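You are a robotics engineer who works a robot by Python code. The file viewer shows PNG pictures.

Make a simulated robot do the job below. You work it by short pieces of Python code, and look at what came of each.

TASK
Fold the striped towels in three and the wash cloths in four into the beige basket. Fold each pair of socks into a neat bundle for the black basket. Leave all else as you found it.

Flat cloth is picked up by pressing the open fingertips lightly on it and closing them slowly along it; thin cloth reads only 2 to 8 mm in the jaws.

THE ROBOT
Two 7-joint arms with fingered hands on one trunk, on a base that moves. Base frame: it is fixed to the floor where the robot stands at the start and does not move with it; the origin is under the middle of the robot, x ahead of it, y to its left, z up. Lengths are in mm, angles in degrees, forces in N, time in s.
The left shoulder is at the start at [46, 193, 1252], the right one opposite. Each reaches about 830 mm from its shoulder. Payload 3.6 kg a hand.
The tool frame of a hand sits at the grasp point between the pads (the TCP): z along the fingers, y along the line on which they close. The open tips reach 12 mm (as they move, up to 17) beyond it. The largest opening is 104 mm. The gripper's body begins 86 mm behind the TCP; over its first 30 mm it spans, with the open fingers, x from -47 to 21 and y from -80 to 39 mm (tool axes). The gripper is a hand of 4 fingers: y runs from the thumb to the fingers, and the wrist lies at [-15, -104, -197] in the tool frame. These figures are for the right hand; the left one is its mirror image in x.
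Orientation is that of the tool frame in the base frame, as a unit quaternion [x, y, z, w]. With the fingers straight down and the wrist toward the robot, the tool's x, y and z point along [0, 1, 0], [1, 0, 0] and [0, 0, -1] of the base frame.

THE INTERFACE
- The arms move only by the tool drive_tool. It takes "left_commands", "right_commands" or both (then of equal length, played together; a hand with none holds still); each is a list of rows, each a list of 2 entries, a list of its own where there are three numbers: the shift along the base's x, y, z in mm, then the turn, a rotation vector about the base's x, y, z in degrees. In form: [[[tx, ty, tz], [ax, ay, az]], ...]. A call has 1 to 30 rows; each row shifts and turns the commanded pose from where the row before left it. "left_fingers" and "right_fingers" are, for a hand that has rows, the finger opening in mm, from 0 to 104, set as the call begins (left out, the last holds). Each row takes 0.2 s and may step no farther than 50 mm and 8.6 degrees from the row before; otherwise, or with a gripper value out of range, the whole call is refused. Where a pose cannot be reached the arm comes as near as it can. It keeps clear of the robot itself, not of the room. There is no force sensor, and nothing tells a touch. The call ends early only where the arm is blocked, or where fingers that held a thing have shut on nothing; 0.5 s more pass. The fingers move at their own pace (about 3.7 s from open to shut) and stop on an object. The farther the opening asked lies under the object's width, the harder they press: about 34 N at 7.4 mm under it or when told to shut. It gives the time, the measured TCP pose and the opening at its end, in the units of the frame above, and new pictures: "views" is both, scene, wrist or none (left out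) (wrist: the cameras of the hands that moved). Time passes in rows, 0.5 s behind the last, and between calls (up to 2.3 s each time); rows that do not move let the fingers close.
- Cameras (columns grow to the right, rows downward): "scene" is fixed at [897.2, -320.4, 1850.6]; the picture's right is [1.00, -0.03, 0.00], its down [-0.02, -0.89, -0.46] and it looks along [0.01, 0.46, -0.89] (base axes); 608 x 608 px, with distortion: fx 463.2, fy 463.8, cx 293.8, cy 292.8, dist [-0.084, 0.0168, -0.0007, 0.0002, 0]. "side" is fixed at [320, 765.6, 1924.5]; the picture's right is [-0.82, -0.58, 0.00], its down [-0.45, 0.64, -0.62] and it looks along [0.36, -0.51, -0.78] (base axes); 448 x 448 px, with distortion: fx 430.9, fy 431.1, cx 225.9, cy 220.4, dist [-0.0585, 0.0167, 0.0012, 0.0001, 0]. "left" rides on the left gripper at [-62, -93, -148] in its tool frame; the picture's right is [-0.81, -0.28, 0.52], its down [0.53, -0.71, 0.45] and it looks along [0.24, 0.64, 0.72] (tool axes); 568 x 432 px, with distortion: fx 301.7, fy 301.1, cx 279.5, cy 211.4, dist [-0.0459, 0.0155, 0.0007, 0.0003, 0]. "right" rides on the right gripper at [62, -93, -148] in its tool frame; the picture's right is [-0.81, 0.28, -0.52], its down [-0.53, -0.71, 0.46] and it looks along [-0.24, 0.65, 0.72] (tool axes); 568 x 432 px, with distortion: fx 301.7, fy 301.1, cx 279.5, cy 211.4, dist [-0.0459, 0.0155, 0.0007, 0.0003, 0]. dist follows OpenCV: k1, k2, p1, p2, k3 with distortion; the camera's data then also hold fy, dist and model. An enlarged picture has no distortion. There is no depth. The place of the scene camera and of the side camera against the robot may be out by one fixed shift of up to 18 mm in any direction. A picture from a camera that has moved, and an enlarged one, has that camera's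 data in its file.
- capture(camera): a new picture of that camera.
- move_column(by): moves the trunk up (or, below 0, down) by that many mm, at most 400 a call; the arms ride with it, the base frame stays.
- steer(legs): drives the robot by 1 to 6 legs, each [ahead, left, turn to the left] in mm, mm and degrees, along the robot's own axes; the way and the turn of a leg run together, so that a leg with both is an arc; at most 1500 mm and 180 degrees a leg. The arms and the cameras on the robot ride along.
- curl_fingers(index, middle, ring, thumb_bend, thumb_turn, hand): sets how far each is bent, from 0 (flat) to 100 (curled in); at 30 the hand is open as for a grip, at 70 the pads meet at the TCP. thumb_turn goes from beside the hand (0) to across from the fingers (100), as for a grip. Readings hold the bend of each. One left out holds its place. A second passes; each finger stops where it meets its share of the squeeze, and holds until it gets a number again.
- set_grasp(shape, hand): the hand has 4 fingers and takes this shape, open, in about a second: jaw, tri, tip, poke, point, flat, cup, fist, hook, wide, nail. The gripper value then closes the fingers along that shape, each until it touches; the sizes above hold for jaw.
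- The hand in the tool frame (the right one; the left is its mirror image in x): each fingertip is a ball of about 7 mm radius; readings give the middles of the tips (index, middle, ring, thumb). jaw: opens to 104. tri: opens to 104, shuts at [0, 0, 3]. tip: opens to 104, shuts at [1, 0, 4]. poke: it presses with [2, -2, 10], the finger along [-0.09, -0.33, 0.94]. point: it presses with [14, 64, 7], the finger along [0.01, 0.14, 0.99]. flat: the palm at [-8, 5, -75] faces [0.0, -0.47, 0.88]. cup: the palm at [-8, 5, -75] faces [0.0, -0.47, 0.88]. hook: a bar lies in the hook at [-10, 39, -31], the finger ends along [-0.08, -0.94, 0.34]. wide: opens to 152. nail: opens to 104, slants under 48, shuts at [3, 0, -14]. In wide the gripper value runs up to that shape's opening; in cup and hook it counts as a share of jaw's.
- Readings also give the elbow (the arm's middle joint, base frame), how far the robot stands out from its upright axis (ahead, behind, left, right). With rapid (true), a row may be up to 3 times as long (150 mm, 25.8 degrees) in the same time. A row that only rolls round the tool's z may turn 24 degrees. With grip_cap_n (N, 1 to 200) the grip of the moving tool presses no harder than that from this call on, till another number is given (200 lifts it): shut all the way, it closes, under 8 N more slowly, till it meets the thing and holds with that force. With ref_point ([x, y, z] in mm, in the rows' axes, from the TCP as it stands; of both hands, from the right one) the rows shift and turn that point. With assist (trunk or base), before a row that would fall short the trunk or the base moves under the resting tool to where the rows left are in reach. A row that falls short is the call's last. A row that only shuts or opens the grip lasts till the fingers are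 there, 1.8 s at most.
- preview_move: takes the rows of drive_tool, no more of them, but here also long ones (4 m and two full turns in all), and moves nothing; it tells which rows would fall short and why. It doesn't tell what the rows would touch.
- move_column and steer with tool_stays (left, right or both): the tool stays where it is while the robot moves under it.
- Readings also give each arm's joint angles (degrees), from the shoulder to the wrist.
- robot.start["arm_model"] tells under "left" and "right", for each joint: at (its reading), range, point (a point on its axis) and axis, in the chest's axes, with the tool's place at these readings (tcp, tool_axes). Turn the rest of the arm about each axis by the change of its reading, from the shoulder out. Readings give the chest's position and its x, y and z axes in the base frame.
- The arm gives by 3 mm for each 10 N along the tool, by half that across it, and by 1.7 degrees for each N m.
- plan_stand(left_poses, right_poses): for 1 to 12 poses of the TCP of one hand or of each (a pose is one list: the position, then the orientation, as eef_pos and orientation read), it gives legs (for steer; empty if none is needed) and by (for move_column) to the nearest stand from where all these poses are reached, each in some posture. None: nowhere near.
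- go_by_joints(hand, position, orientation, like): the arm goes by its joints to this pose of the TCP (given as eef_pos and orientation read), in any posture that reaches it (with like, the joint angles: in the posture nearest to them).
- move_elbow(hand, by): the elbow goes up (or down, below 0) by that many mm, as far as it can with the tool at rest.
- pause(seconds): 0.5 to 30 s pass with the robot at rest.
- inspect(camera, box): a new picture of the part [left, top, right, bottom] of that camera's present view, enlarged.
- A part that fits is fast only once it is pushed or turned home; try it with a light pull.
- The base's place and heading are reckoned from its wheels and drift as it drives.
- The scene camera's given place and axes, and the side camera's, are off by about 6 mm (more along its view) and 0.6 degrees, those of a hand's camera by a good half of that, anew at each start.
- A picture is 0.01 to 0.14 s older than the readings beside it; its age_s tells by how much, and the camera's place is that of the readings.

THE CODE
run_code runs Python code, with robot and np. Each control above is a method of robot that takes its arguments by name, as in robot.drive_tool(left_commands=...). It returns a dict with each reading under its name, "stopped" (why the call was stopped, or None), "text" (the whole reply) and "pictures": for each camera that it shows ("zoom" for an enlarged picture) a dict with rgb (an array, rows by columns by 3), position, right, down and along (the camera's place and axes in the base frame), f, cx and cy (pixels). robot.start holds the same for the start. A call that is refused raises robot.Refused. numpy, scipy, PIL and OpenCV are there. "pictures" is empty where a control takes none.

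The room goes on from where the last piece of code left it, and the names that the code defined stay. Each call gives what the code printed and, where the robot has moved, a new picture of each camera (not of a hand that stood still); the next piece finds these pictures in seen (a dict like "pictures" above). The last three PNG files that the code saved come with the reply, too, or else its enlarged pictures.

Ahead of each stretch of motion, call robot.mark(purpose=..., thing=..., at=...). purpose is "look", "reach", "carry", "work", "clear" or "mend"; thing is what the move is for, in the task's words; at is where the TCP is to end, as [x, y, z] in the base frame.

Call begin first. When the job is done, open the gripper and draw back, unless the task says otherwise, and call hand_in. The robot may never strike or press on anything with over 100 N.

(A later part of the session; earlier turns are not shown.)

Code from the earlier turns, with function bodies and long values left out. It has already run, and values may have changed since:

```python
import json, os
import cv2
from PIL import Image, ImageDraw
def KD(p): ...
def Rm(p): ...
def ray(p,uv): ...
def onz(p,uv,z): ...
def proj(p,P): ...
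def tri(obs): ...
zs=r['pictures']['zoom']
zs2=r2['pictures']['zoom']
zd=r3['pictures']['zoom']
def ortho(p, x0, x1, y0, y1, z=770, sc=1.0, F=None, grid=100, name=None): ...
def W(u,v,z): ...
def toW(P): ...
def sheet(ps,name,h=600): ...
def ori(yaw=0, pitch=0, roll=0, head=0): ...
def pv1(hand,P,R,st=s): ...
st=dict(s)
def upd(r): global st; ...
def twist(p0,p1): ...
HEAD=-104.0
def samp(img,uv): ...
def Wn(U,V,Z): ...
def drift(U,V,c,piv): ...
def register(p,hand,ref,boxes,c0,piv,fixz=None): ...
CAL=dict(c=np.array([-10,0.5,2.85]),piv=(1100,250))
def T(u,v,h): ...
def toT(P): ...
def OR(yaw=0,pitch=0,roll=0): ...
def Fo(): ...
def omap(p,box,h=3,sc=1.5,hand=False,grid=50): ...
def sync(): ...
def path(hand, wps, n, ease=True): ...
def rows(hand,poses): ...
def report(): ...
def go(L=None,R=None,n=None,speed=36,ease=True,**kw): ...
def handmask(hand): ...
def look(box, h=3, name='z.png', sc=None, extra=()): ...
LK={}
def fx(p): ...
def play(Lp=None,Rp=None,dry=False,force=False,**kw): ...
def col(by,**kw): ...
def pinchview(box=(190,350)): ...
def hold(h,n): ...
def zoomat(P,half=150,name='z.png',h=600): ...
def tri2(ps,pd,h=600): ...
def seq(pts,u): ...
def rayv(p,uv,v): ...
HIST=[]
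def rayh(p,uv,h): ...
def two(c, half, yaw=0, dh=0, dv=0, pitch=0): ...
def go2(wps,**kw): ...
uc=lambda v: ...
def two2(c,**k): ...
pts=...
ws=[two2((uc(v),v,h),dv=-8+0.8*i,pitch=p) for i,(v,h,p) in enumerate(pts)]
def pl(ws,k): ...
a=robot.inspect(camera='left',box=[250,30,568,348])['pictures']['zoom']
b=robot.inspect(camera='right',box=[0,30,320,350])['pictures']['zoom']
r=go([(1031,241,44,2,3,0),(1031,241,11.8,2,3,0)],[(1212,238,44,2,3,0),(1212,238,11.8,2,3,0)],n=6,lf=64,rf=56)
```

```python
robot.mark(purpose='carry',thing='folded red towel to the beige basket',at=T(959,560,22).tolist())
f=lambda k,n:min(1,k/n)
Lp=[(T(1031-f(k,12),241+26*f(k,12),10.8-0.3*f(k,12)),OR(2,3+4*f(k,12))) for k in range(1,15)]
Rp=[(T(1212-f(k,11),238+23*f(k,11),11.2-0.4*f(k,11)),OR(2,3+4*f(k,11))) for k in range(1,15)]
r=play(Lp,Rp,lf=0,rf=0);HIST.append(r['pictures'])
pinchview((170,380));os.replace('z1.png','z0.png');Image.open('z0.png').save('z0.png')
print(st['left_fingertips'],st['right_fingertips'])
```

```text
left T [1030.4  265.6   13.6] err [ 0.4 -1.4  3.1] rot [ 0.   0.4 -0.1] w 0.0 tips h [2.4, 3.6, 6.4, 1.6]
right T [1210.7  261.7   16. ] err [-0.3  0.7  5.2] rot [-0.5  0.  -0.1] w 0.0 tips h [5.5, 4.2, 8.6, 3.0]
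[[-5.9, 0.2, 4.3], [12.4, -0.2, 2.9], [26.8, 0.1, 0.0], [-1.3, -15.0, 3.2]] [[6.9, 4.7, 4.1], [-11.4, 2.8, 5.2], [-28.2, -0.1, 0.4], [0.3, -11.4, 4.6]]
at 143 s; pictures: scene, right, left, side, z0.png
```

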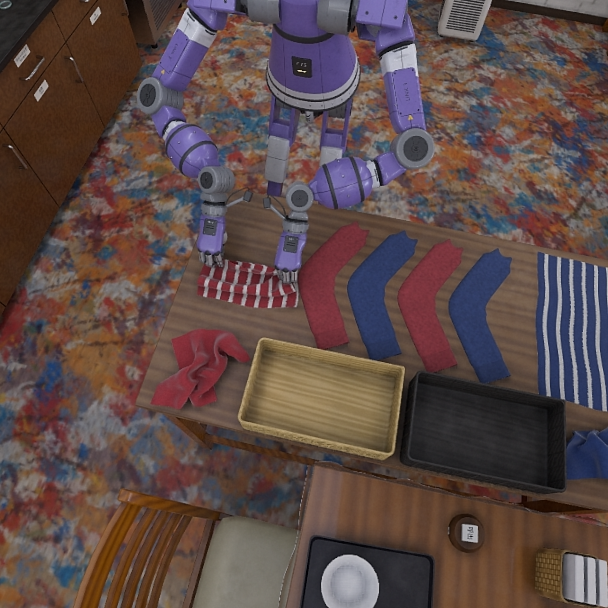

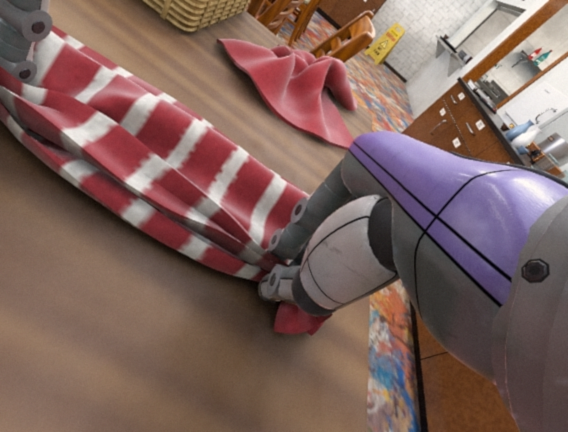

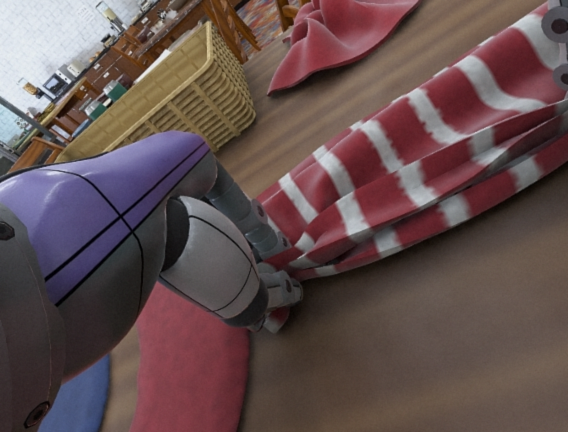

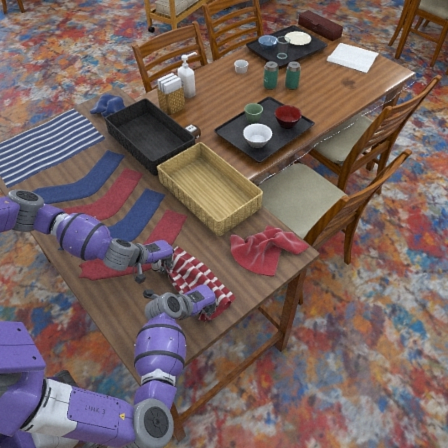

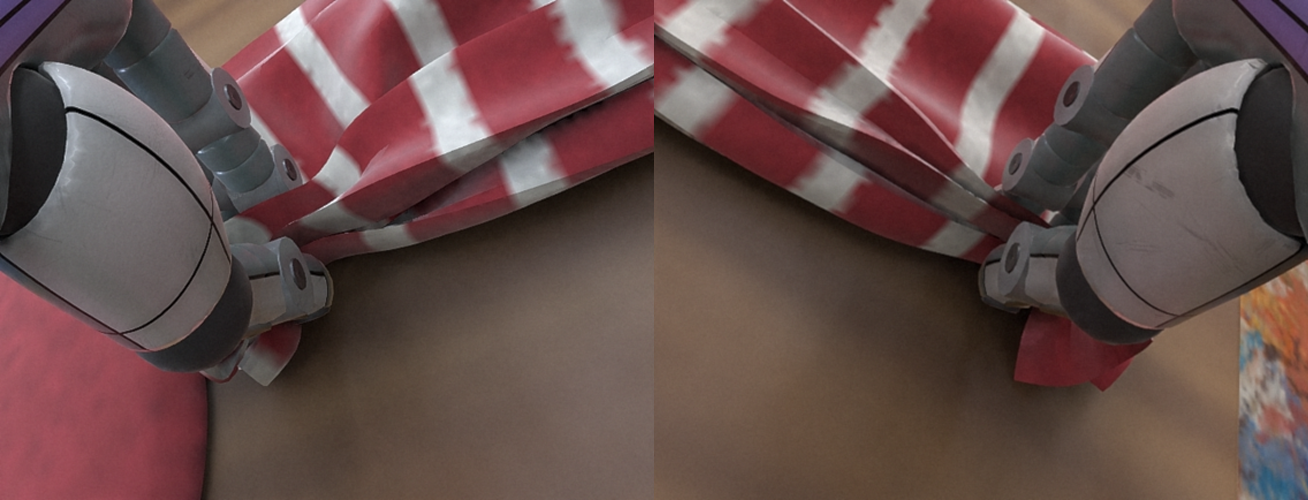

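```python
hl=90.7
r=go2([two((1120.5,272,45),hl,-1,pitch=7),two((1120,310,110),hl,0,pitch=8),two((1112,360,170),hl,0,pitch=10),two((1092,395,240),hl,0,pitch=12)],n=14);HIST.append(r['pictures'])
zoomat((1092,395,180),170);pinchview((170,400))
```

```text
left T [1001.5  394.   242.4] err [ 0.2 -1.   2.4] rot [ 0.  -0.  -0.2] w 0.0 tips h [231.2, 232.2, 235.4, 229.2]
right T [1183.2  395.9  241.7] err [0.5 0.9 1.7] rot [-0.2  0.5 -0.1] w 0.0 tips h [231.6, 229.8, 234.5, 227.8]
at 147 s; pictures: scene, right, left, side, z.png, z1.png
```

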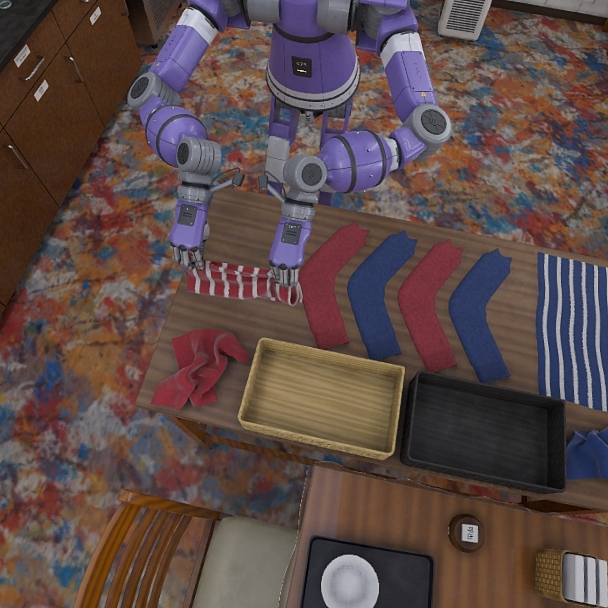

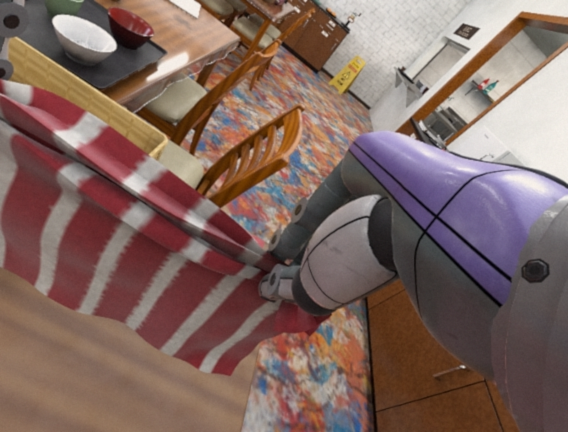

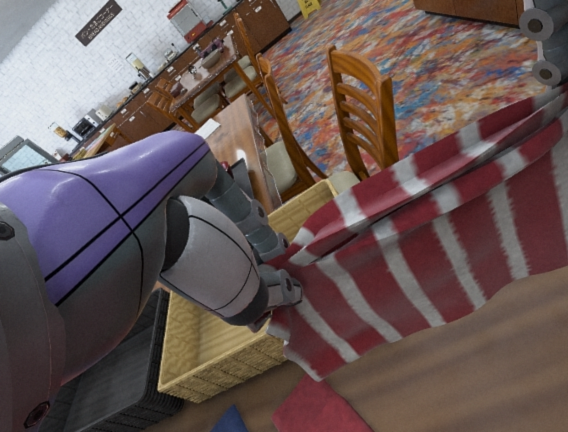

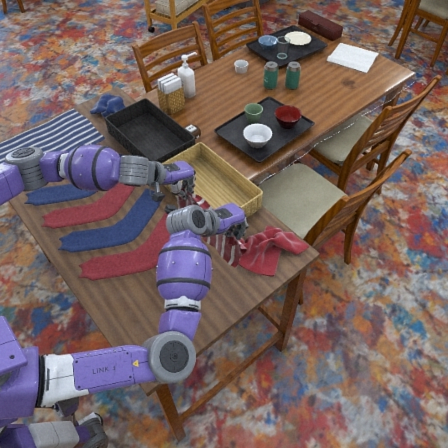

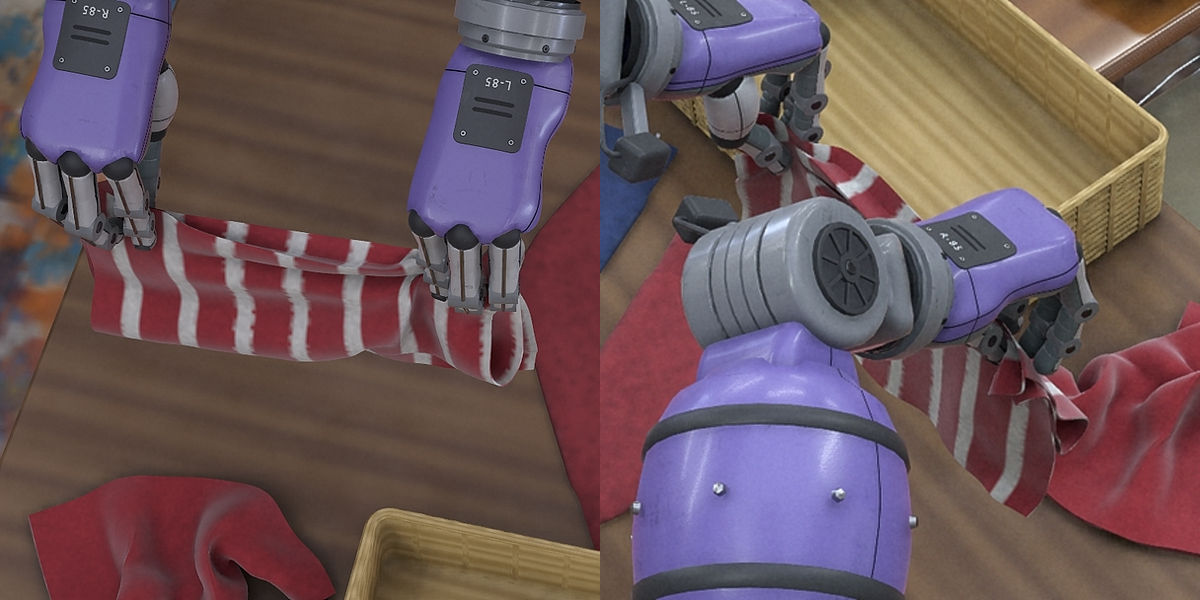

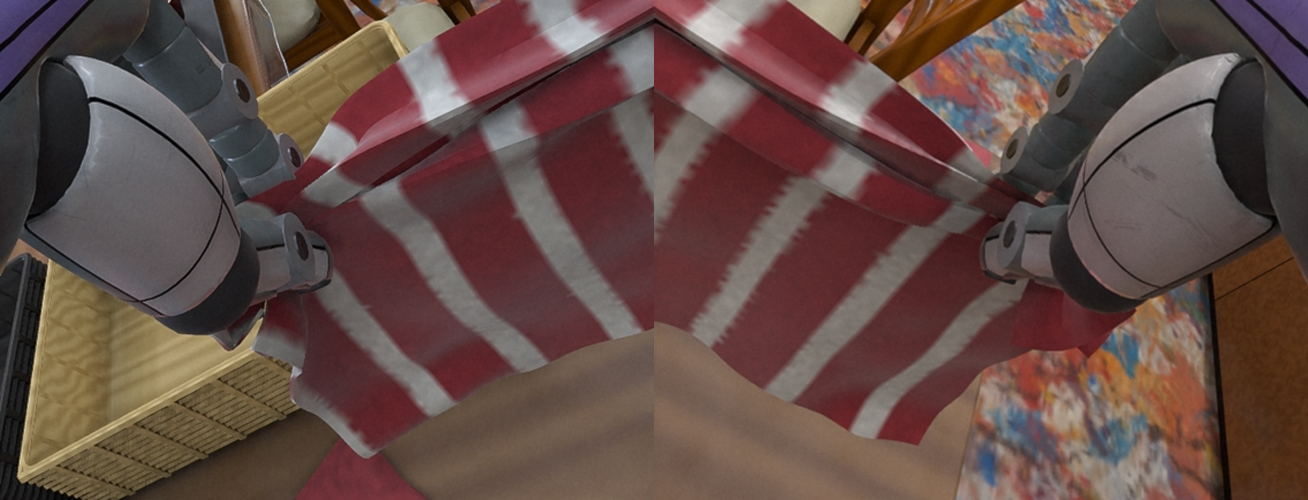

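```python
def rob():
    x,y,h=st['robot x, y, heading'];p=toT([x,y,0]);return np.array([p[0],p[1],h-HEAD-CAL['c'][2]])
def drive(u,v,hd=0,k=1.015,**kw):
    P=T(u,v,0);l=twist(st['robot x, y, heading'],[P[0],P[1],HEAD+CAL['c'][2]+hd]);l=[x*k for x in l]
    r=upd(robot.steer(legs=[l],**kw));sync();print('leg',np.round(l,1),'robot',rob());report();return r
print(rob())
r=drive(872,-135);
def overlay(p,polys,name=None,up=2):
    im=cv2.resize(p['rgb'],None,fx=up,fy=up,interpolation=cv2.INTER_CUBIC)
    for pl_ in polys:
        pts=np.vstack([np.linspace(pl_[i],pl_[i+1],20) for i in range(len(pl_)-1)]);uv=proj(p,[T(*q) for q in pts])
        for a_,b_ in zip(uv[:-1],uv[1:]):
            if a_[0]>-999 and b_[0]>-999: cv2.line(im,tuple(int(x) for x in (a_+.5)*up),tuple(int(x) for x in (b_+.5)*up),(0,255,0),1,cv2.LINE_AA)
    if name:Image.fromarray(im).save(name)
    return im
def rect(u0,u1,v0,v1,h): return np.array([(u0,v0,h),(u1,v0,h),(u1,v1,h),(u0,v1,h),(u0,v0,h)],float)
BB=rect(698,1036,467,668,80);KB=rect(331,669,467,668,80)
cl=robot.capture(camera='left')['pictures']['left'];cr=robot.capture(camera='right')['pictures']['right']
Image.fromarray(np.hstack([overlay(cl,[BB,KB],up=1.5),overlay(cr,[BB,KB],up=1.5)])).save('z1.png')
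Image.fromarray(np.hstack([overlay(fx(zs),[BB,KB],up=1),overlay(fx(zs2),[BB,KB],up=1),overlay(fx(zd),[BB,KB],up=608/448)])).save('z0.png')
```

```text
[1089.81 -258.92   -1.5 ]
leg [122.9 222.7   1.5] robot [ 871.34 -142.7     0.2 ]
left T [770.2 512.7 242.5] err [0. 0. 0.] rot [0. 0. 0.] w 0.0 tips h [231.3, 232.3, 235.5, 229.3]
right T [951.8 519.5 241.5] err [0. 0. 0.] rot [0. 0. 0.] w 0.0 tips h [231.5, 229.6, 234.3, 227.6]
at 150 s; pictures: scene, right, left, side, z1.png, z0.png
```

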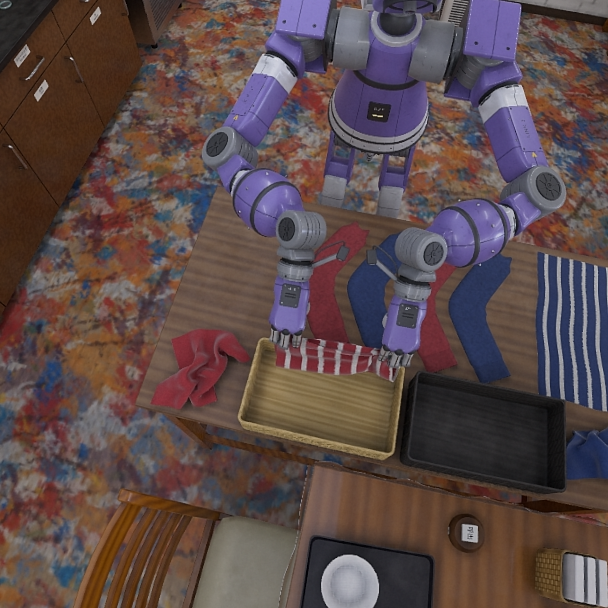

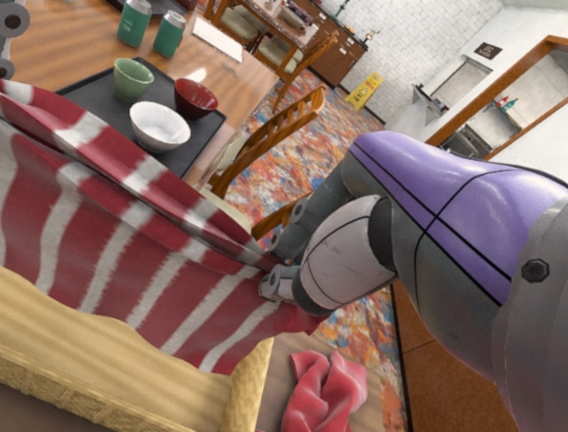

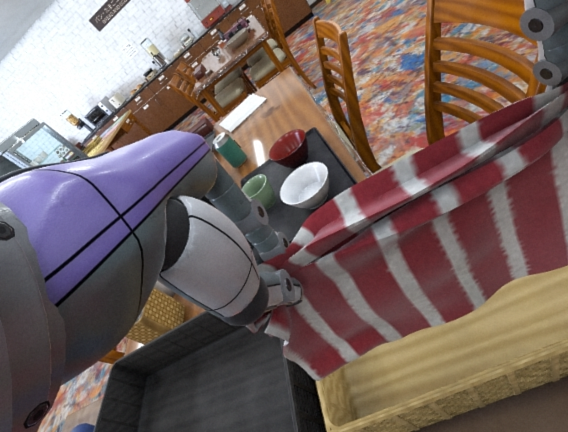

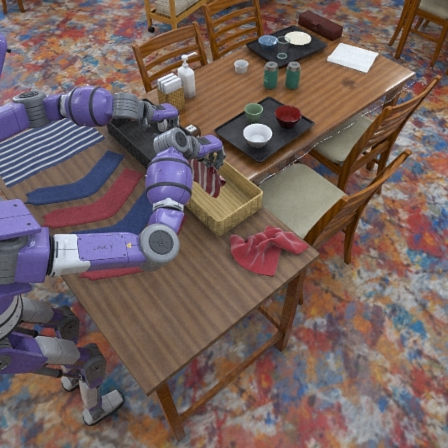

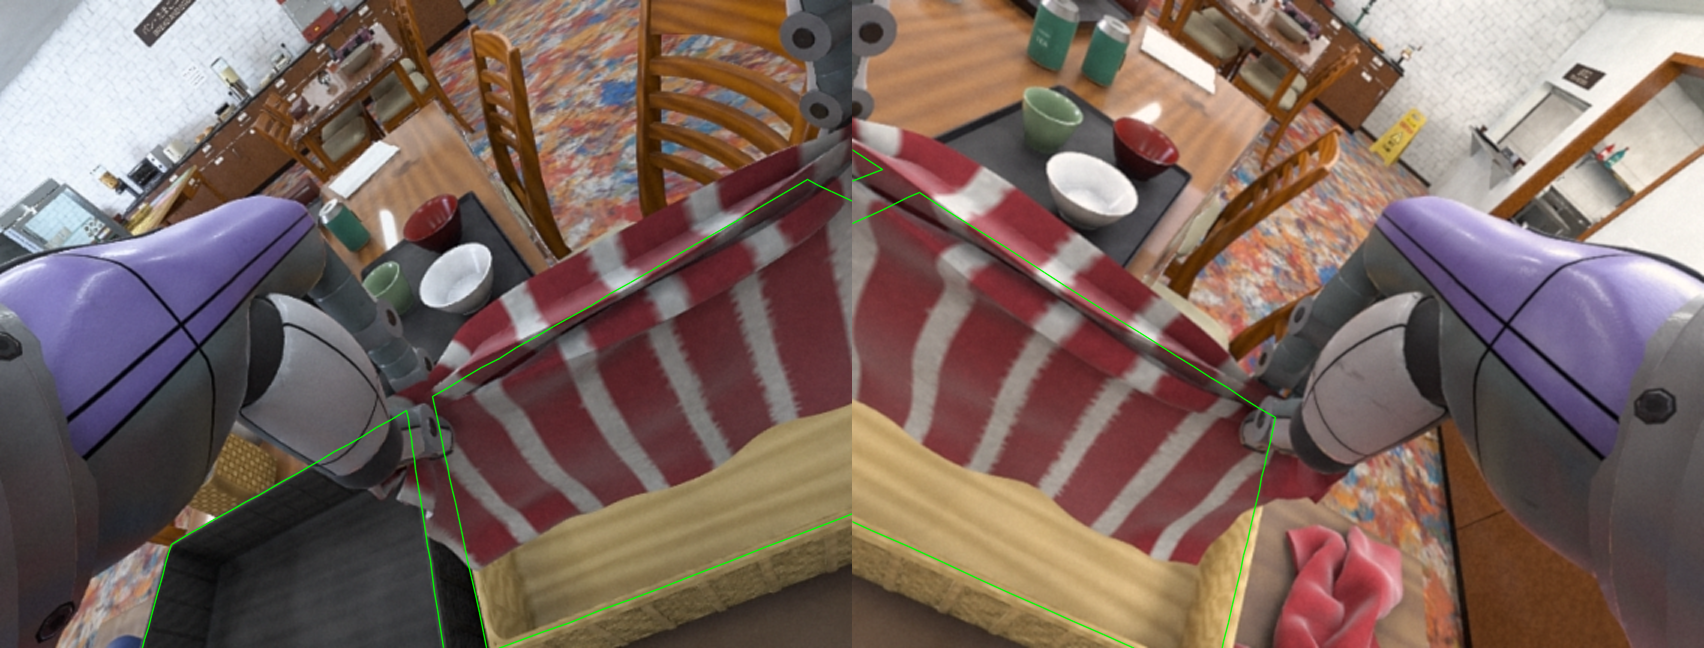

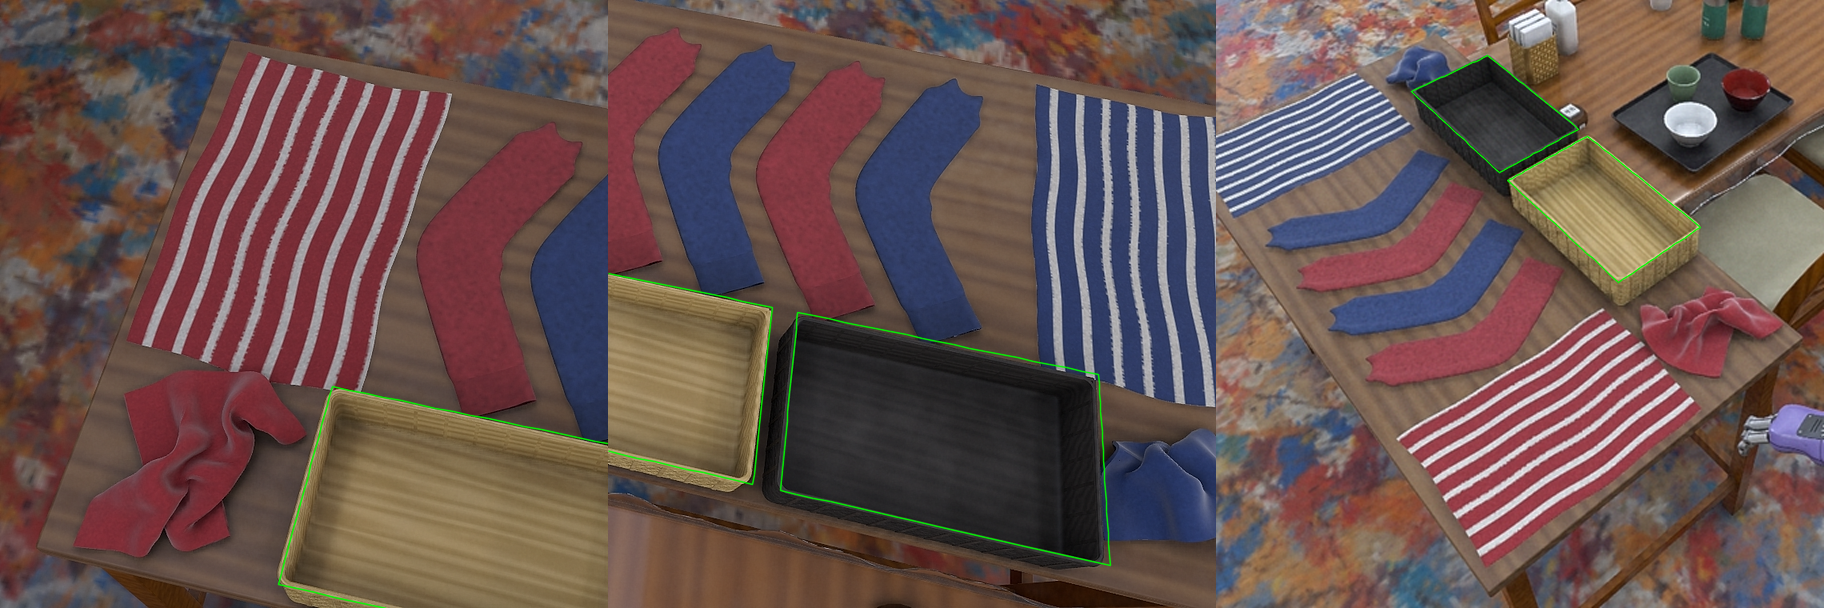

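```python
a=robot.inspect(camera='scene',box=[265,300,415,410])['pictures']['zoom']
b=robot.inspect(camera='side',box=[170,130,250,210])['pictures']['zoom']
# pictures taken before the step: right lower corner of the bottom layer
X,e=tri([(HIST[-1]['right'],(228,375)),(fx(LK['side']),np.array((430,516))*448/600)]);print('bottom layer right',toT(X),e)
X,e=tri([(fx(LK['scene']),np.array((92,330))*608/600),(fx(LK['side']),np.array((470,452))*448/600)]);print('loop right',toT(X),e)
X,e=tri([(HIST[-1]['left'],(320,380)),(fx(LK['scene']),np.array((535,368))*608/600)]);print('bottom layer left',toT(X),e)
sheet([a,b],'z.png',h=700)
```

```text
Traceback (most recent call last):
  File "code64", line 5, in <module>
    X,e=tri([(HIST[-1]['right'],(228,375)),(fx(LK['side']),np.array((430,516))*448/600)]);print('bottom layer right',toT(X),e)
              ~~~~~~~~^^^^^^^^^
KeyError: 'right'
at 151 s; pictures: 299_zoom.png, 300_zoom.png
```

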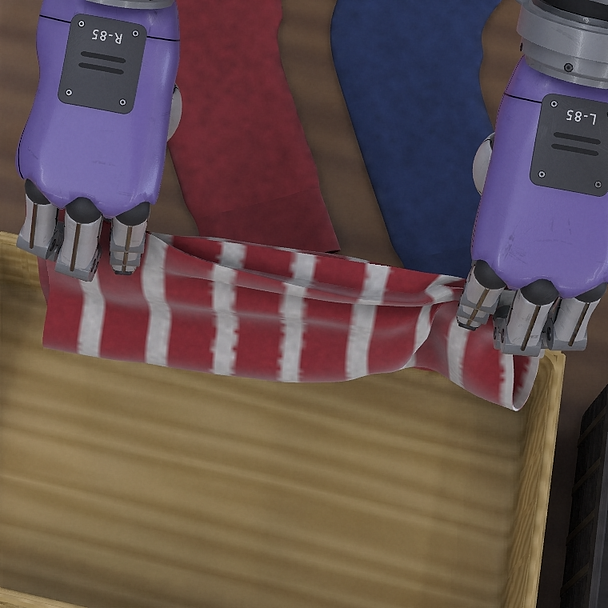

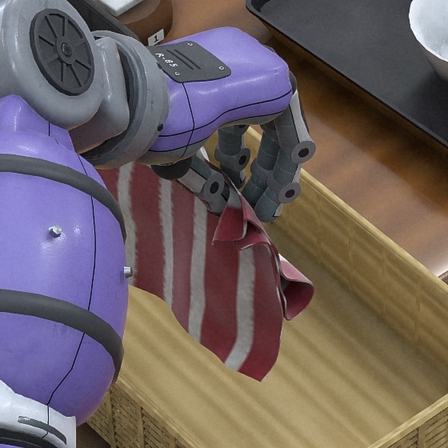

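```python
X,e=tri([(cr,(228,375)),(fx(b),(261,381))]);print('bottom layer right',toT(X),e)
X,e=tri([(fx(a),(43,345)),(fx(b),(300,312))]);print('loop right',toT(X),e)
print('bottom left',[rayv(cl,(320,380),v) for v in (505,515,525)])
print('loop left',[rayv(fx(a),(517,410),v) for v in (530,545,560)])
for v,h,p in ((630,135,10),(545,18,0)): go2([two((865,v,h),hl,0,pitch=p)],n=1,dry=True)
```

```text
bottom layer right [985.49 504.41 125.47] [2.5, 2.5]
loop right [976.24 548.39 146.59] [3.1, 3.1]
bottom left [array([712. , 505. ,  94.2]), array([701. , 515. ,  69.8]), array([690. , 525. ,  45.5])]
loop left [array([731. , 530. , 140.9]), array([737.8, 545. , 185.6]), array([744.6, 560. , 230.3])]
left hand would fall short: row 1 (row 1: the arm is stretched; short by 12.0 mm and 0.0 degrees; the last pose is in reach with the trunk moved by -150.0 mm; with assist the robot looks for a place from which the rows are in reach) | right hand would fall short: row 1 (row 1: the arm is stretched; short by 14.0 mm and 0.0 degrees; the last pose is in reach with the trunk moved by -150.0 mm; with assist the robot looks for a place from which the rows are in reach)
every row is in reach
at 151 s; pictures: scene, side
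```

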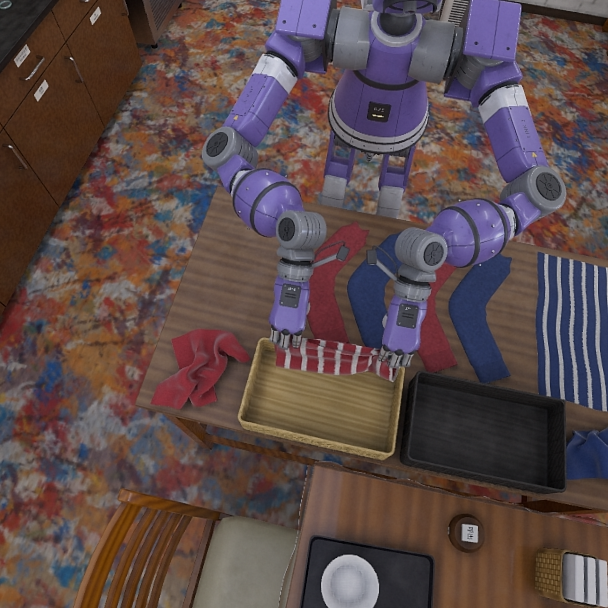

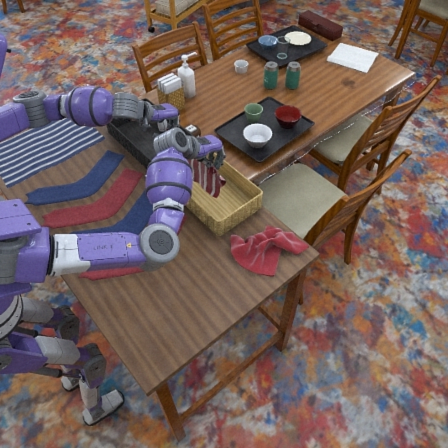

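```python
r=go2([two((872,612,238),hl,0,pitch=12)],n=6)
col(-100)
r=go2([two((873,640,128),hl,0,pitch=10),two((873,644,116),hl,0,pitch=9)],n=4)
zoomat((867,570,60),200,name='z0.png')
r=go2([two((873,625,96),hl,0,pitch=6),two((873,580,58),hl,0,pitch=-1),two((873,545,34),hl,0,pitch=-7),two((873,532,25),hl,0,pitch=-9)],n=11)
zoomat((867,570,30),200);pinchview((170,400))
```

```text
left T [780.7 612.3 237.9] err [-0.6  0.3 -0.1] rot [ 0.2 -0.1  0.3] w 0.0 tips h [226.7, 227.7, 231.0, 224.7]
right T [961.9 611.9 238.7] err [-0.8 -0.1  0.7] rot [0.1 0.1 0. ] w 0.0 tips h [228.6, 226.7, 231.3, 224.8]
left T [780.5 612.4 138.7] err [0. 0. 0.] rot [0. 0. 0.] w 0.0 tips h [127.5, 128.5, 131.8, 125.5]
right T [961.9 612.4 139.4] err [0. 0. 0.] rot [0. 0. 0.] w 0.0 tips h [129.3, 127.5, 132.1, 125.5]
trunk [-378.0, 158.0] chest [874.08 -81.84 373.2 ] pitch 29.9
left T [782.5 644.3 115.6] err [ 0.2  0.3 -0.4] rot [-0.4  0.3  0.1] w 0.0 tips h [104.4, 105.3, 108.5, 103.0]
right T [963.3 643.4 114.8] err [-0.4 -0.6 -1.2] rot [-0.1 -0.   0.2] w 0.0 tips h [104.5, 102.7, 107.4, 101.5]
left T [782.  531.7  24.6] err [-0.3 -0.3 -0.4] rot [-0.1  0.2  0.4] w 0.0 tips h [13.3, 14.5, 17.5, 16.8]
right T [963.5 531.5  23.7] err [-0.2 -0.5 -1.3] rot [ 0.3 -0.3  0. ] w 0.0 tips h [12.5, 10.9, 16.2, 14.0]
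at 159 s; pictures: scene, right, left, side, z0.png, z.png, z1.png
```

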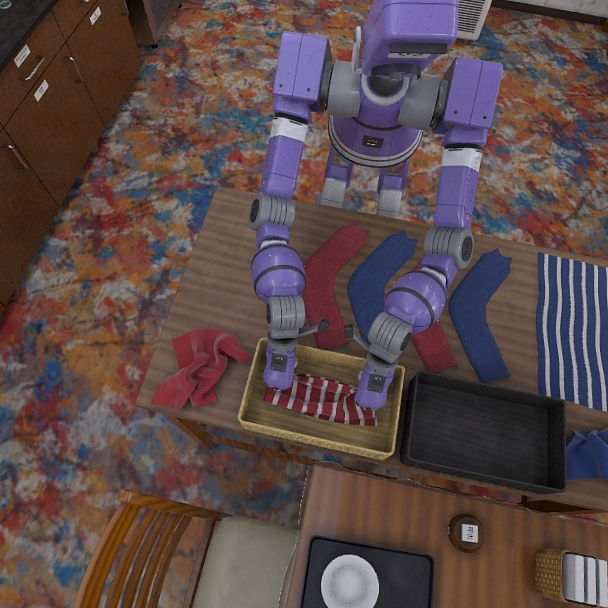

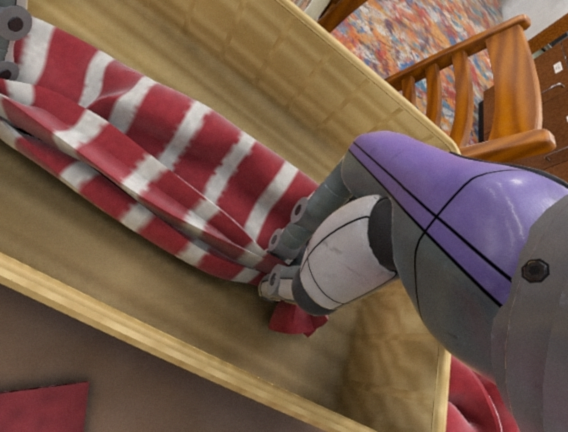

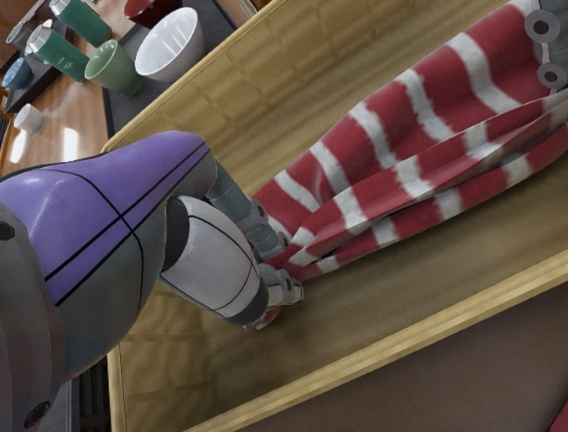

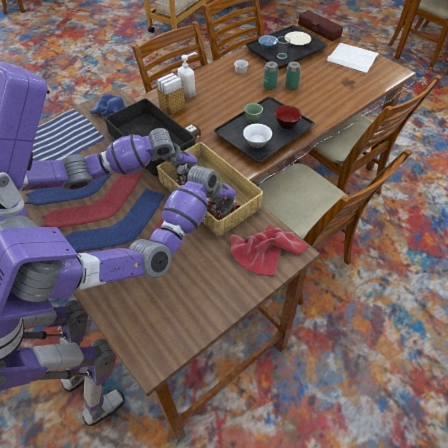

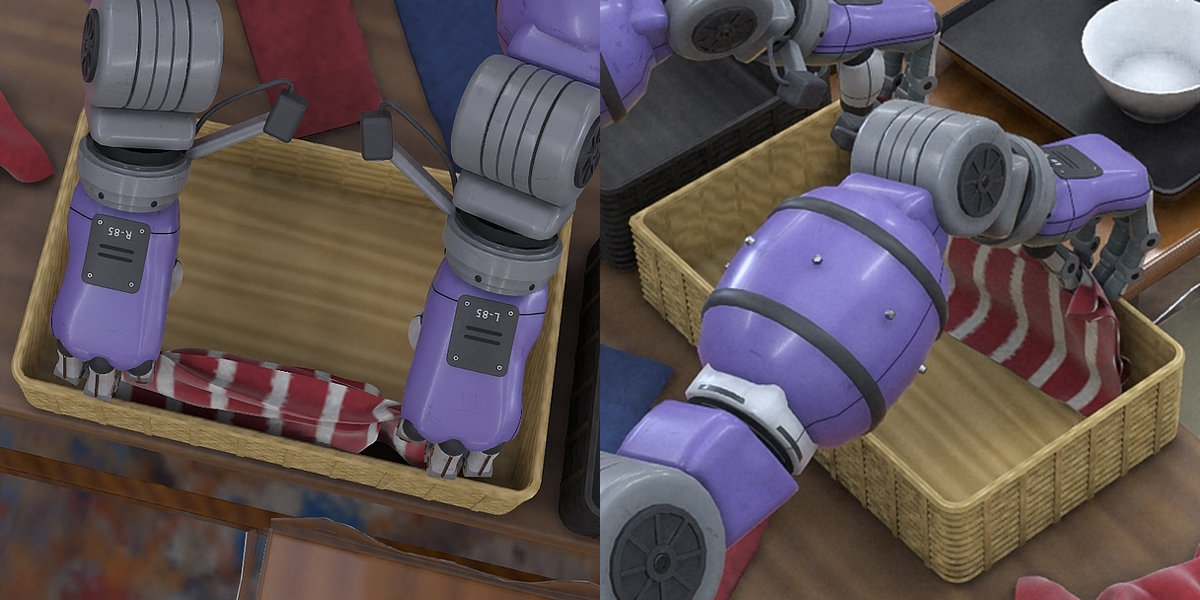

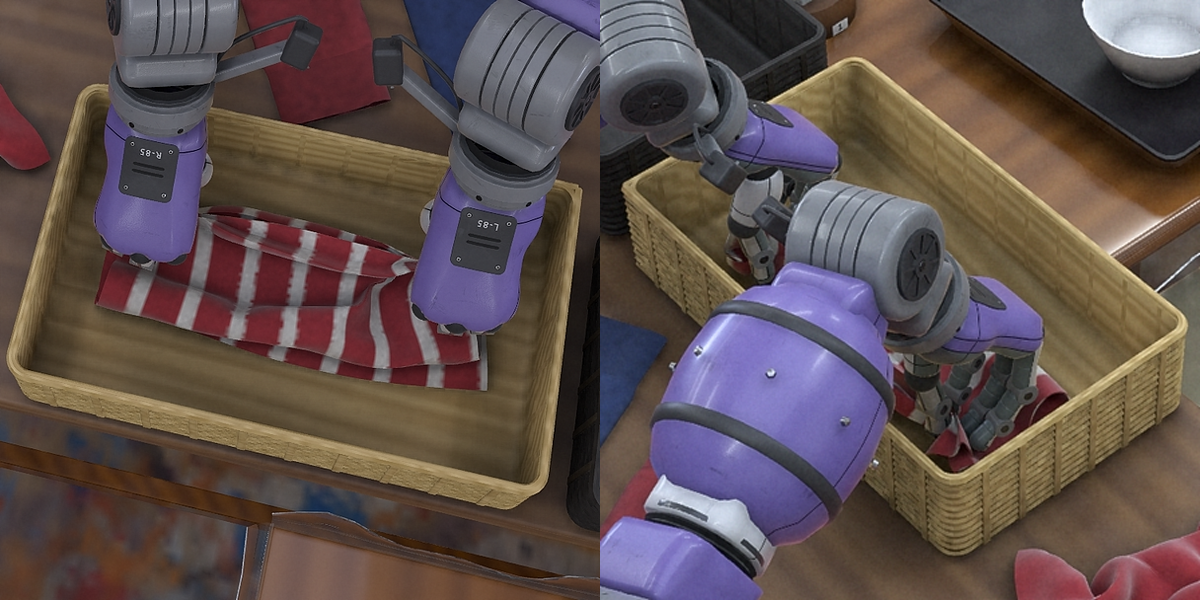

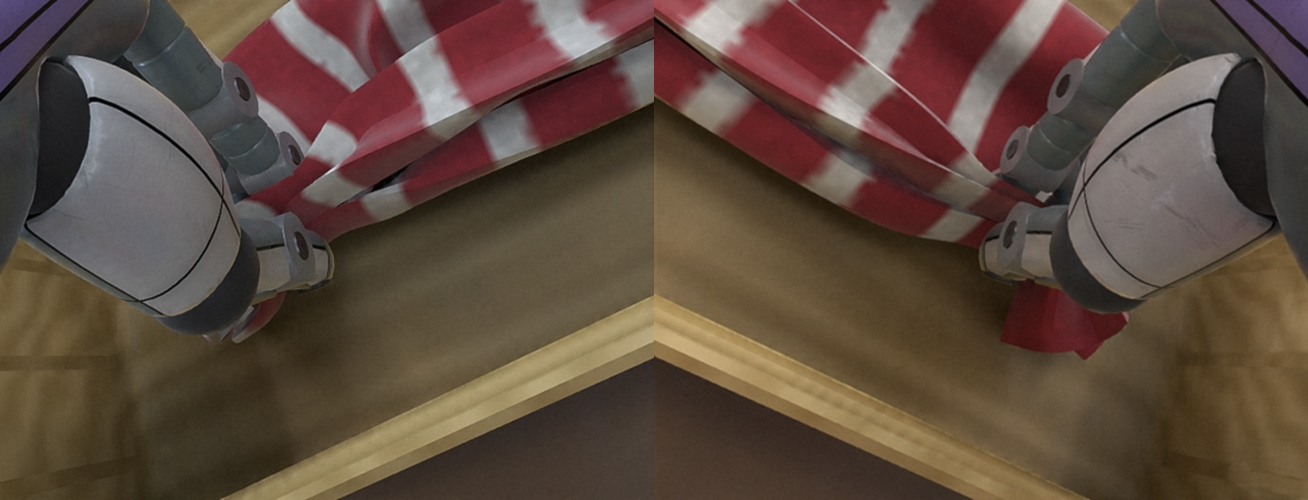

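```python
robot.mark(purpose='mend',thing='folded red towel, curled end',at=T(964,528,22).tolist())
r=go2([two((873,560,70),hl,0,pitch=-2),two((873,605,135),hl,0,pitch=8),two((873,650,146),hl,0,pitch=16)],n=10)
zoomat((867,600,60),170,name='z0.png')
```

```text
left T [782.1 650.4 145.5] err [-0.2  0.4 -0.5] rot [-0.2 -0.   0.2] w 0.0 tips h [134.4, 135.4, 138.5, 131.6]
right T [963.2 650.  144.2] err [-0.5  0.  -1.8] rot [ 0.4 -0.3  0.2] w 0.0 tips h [134.6, 132.4, 136.7, 129.7]
at 161 s; pictures: scene, right, left, side, z0.png
```

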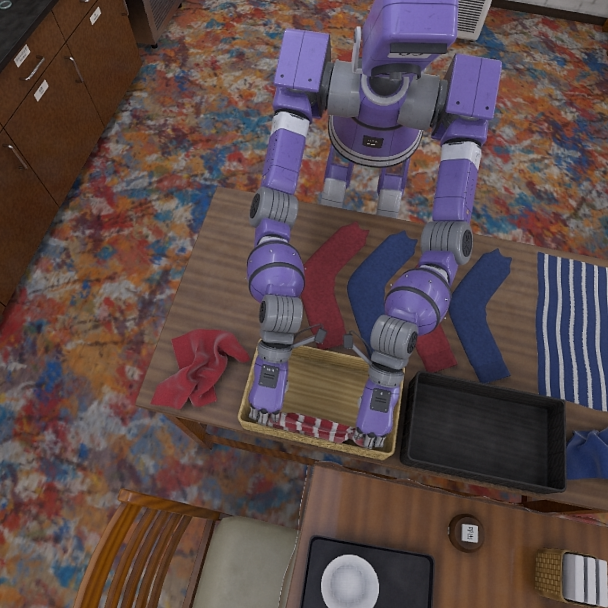

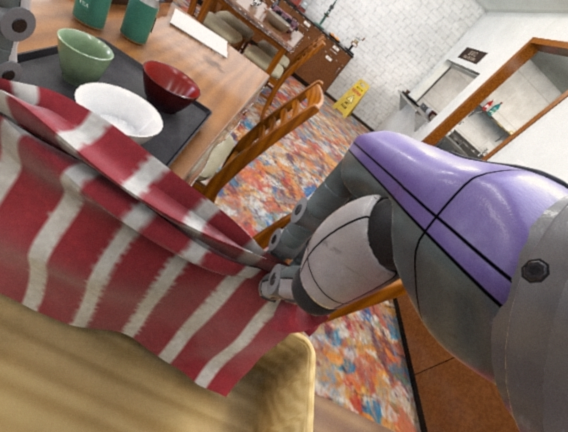

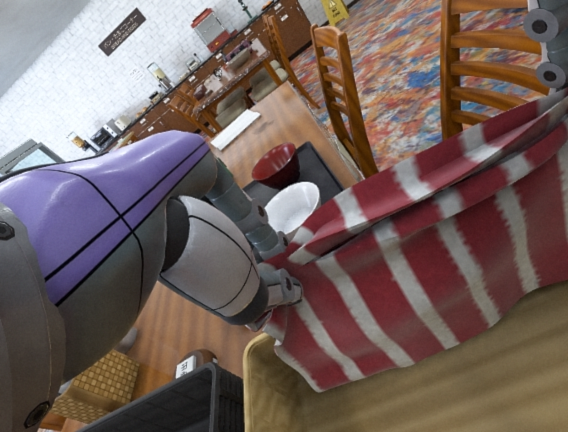

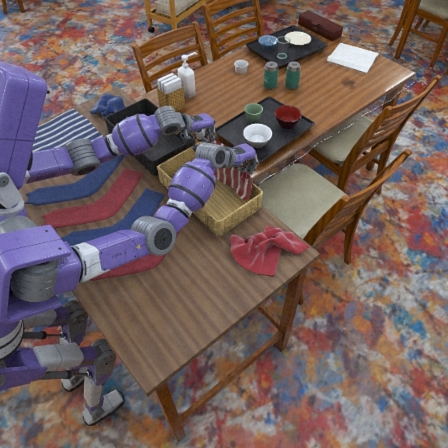

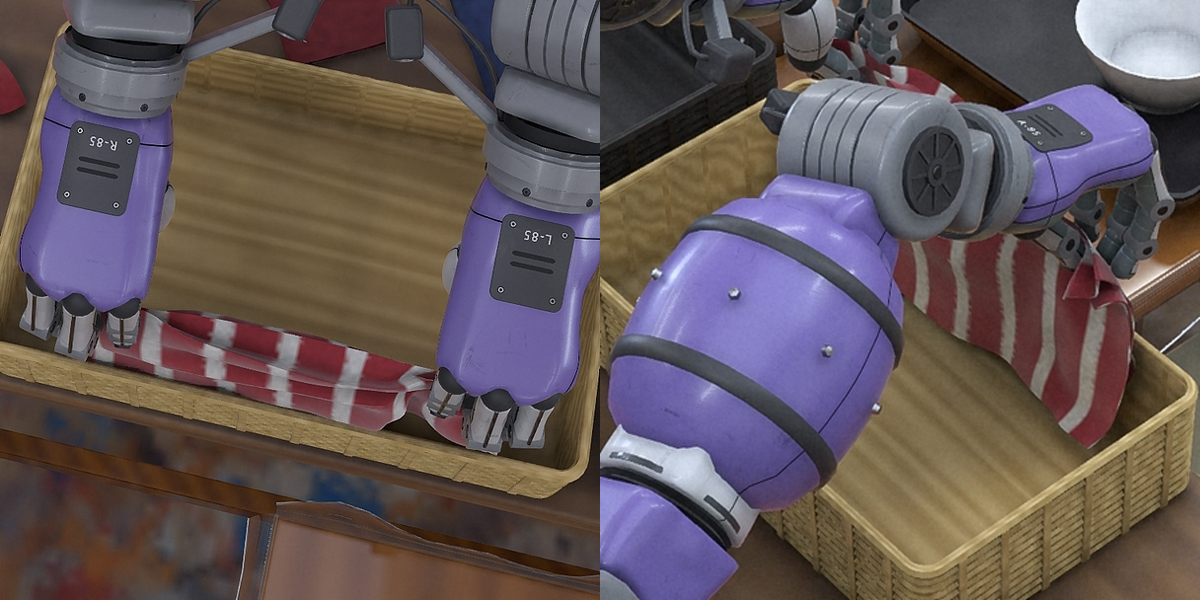

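```python
X,e=tri([(seen['right'],(225,397)),(fx(LK['side']),np.array((488,447))*448/600)]);print('bottom layer right',toT(X),e)
r=go2([two((873,646,128),hl,0,pitch=16),two((873,618,108),hl,0,pitch=14),two((873,585,78),hl,0,pitch=6),two((873,548,42),hl,0,pitch=-5),two((873,529,22),hl,0,pitch=-10)],n=14)
look((680,1060,440,700),h=10,sc=1.6);pinchview((170,400))
```

```text
bottom layer right [996.77 622.36  31.21] [2.2, 2.2]
left T [782.4 529.   21.4] err [ 0.1  0.  -0.6] rot [-0.3 -0.1  0.4] w 0.0 tips h [10.1, 11.3, 14.4, 14.2]
right T [963.3 529.4  22.3] err [-0.4  0.4  0.3] rot [-0.  -0.4 -0. ] w 0.0 tips h [9.8, 9.5, 14.7, 12.8]
at 165 s; pictures: scene, right, left, side, z.png, z1.png
```

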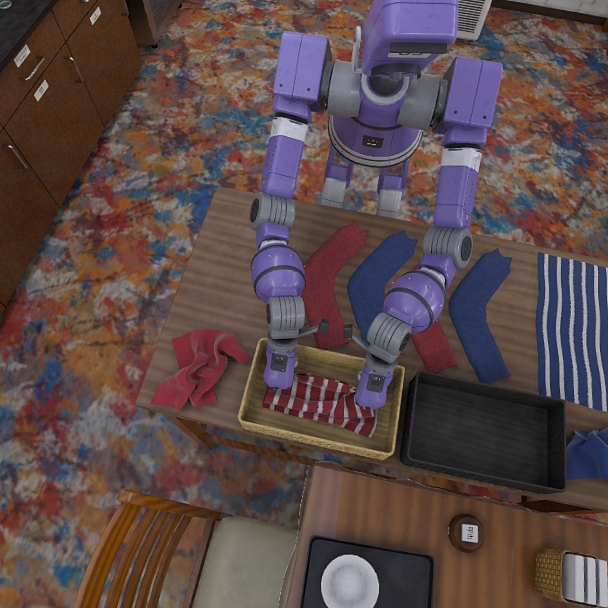

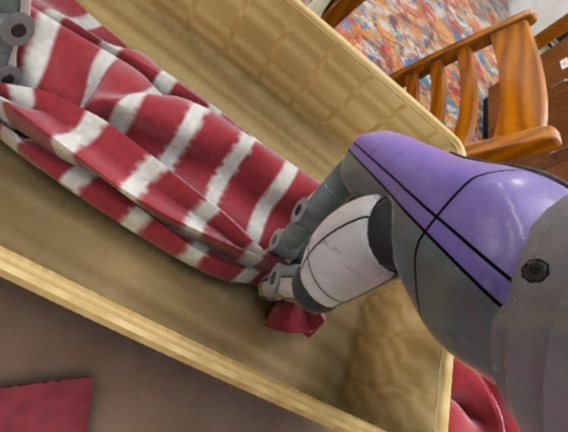

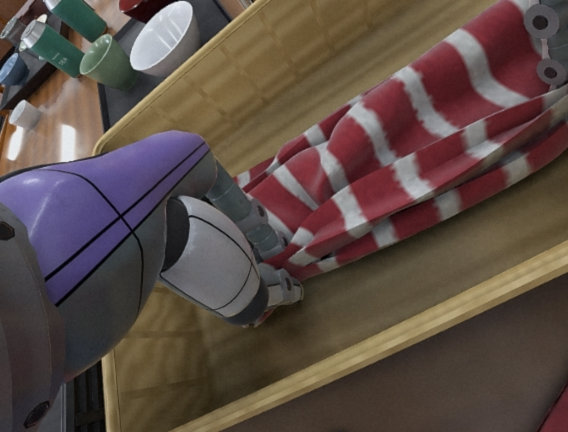

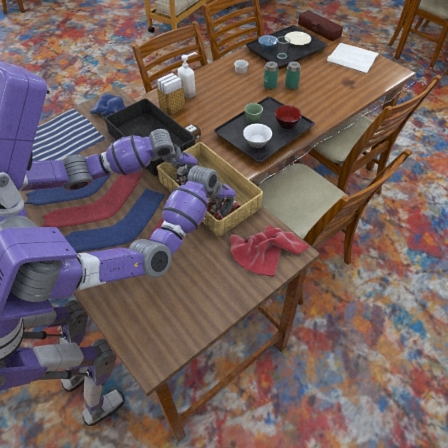

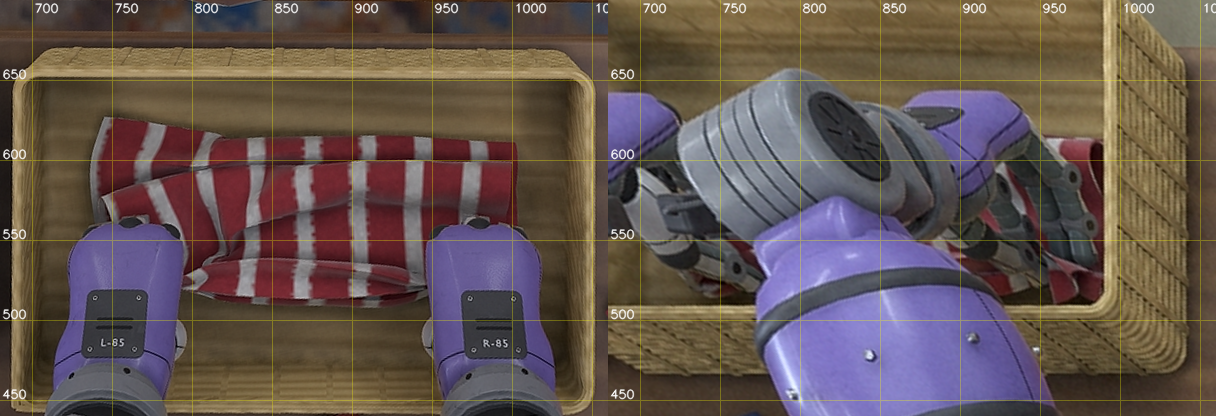

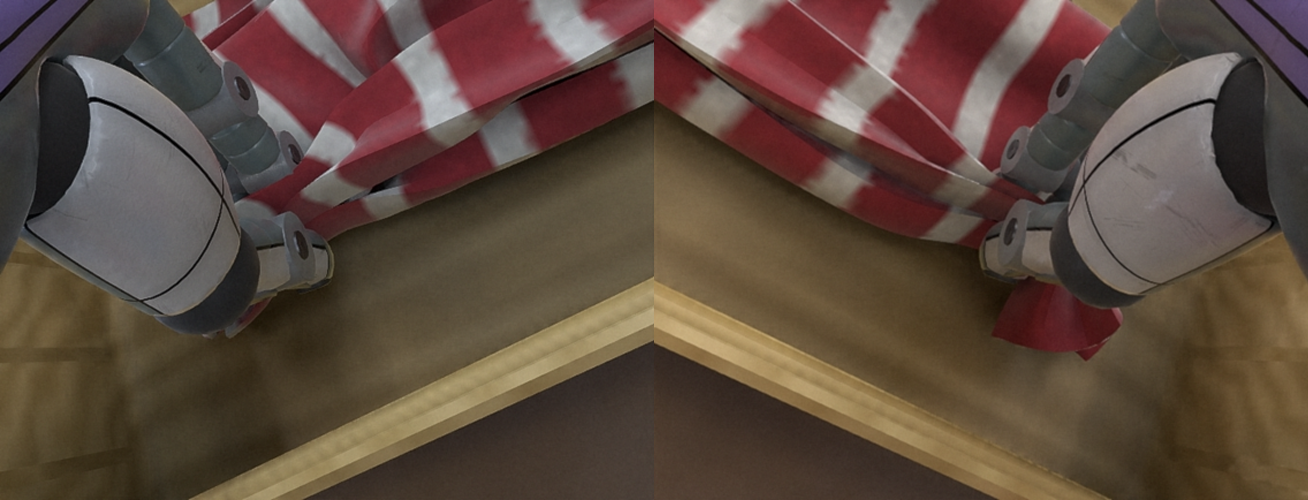

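```python
robot.mark(purpose='clear',thing='folded red towel',at=T(964,545,70).tolist())
pts=[(530,20,-9),(533,19.5,-7),(536,19.5,-5),(539,20,-4),(541,20,-3),(542,21,-2),(543,34,-2),(545,55,-1),(548,72,0)]
ws=[two((873,v,h),hl,0,pitch=p) for v,h,p in pts]
r=play(pl(ws,0),pl(ws,1),lf=42,rf=42)
look((680,1060,440,700),h=12,sc=1.6)
a=robot.inspect(camera='left',box=[250,60,568,378])['pictures']['zoom']
b=robot.inspect(camera='right',box=[0,60,320,380])['pictures']['zoom']
sheet([a,b],'z1.png',h=640)
```

```text
left T [782.1 547.9  70.9] err [-0.2 -0.1 -1.1] rot [0.  0.1 0.3] w 44.1 tips h [60.6, 60.3, 63.8, 61.6]
right T [964.1 548.1  71.1] err [ 0.4  0.1 -0.9] rot [ 0.2 -0.6  0.1] w 43.2 tips h [60.1, 60.1, 63.7, 61.7]
at 168 s; pictures: scene, right, left, side, z.png, z1.png
```

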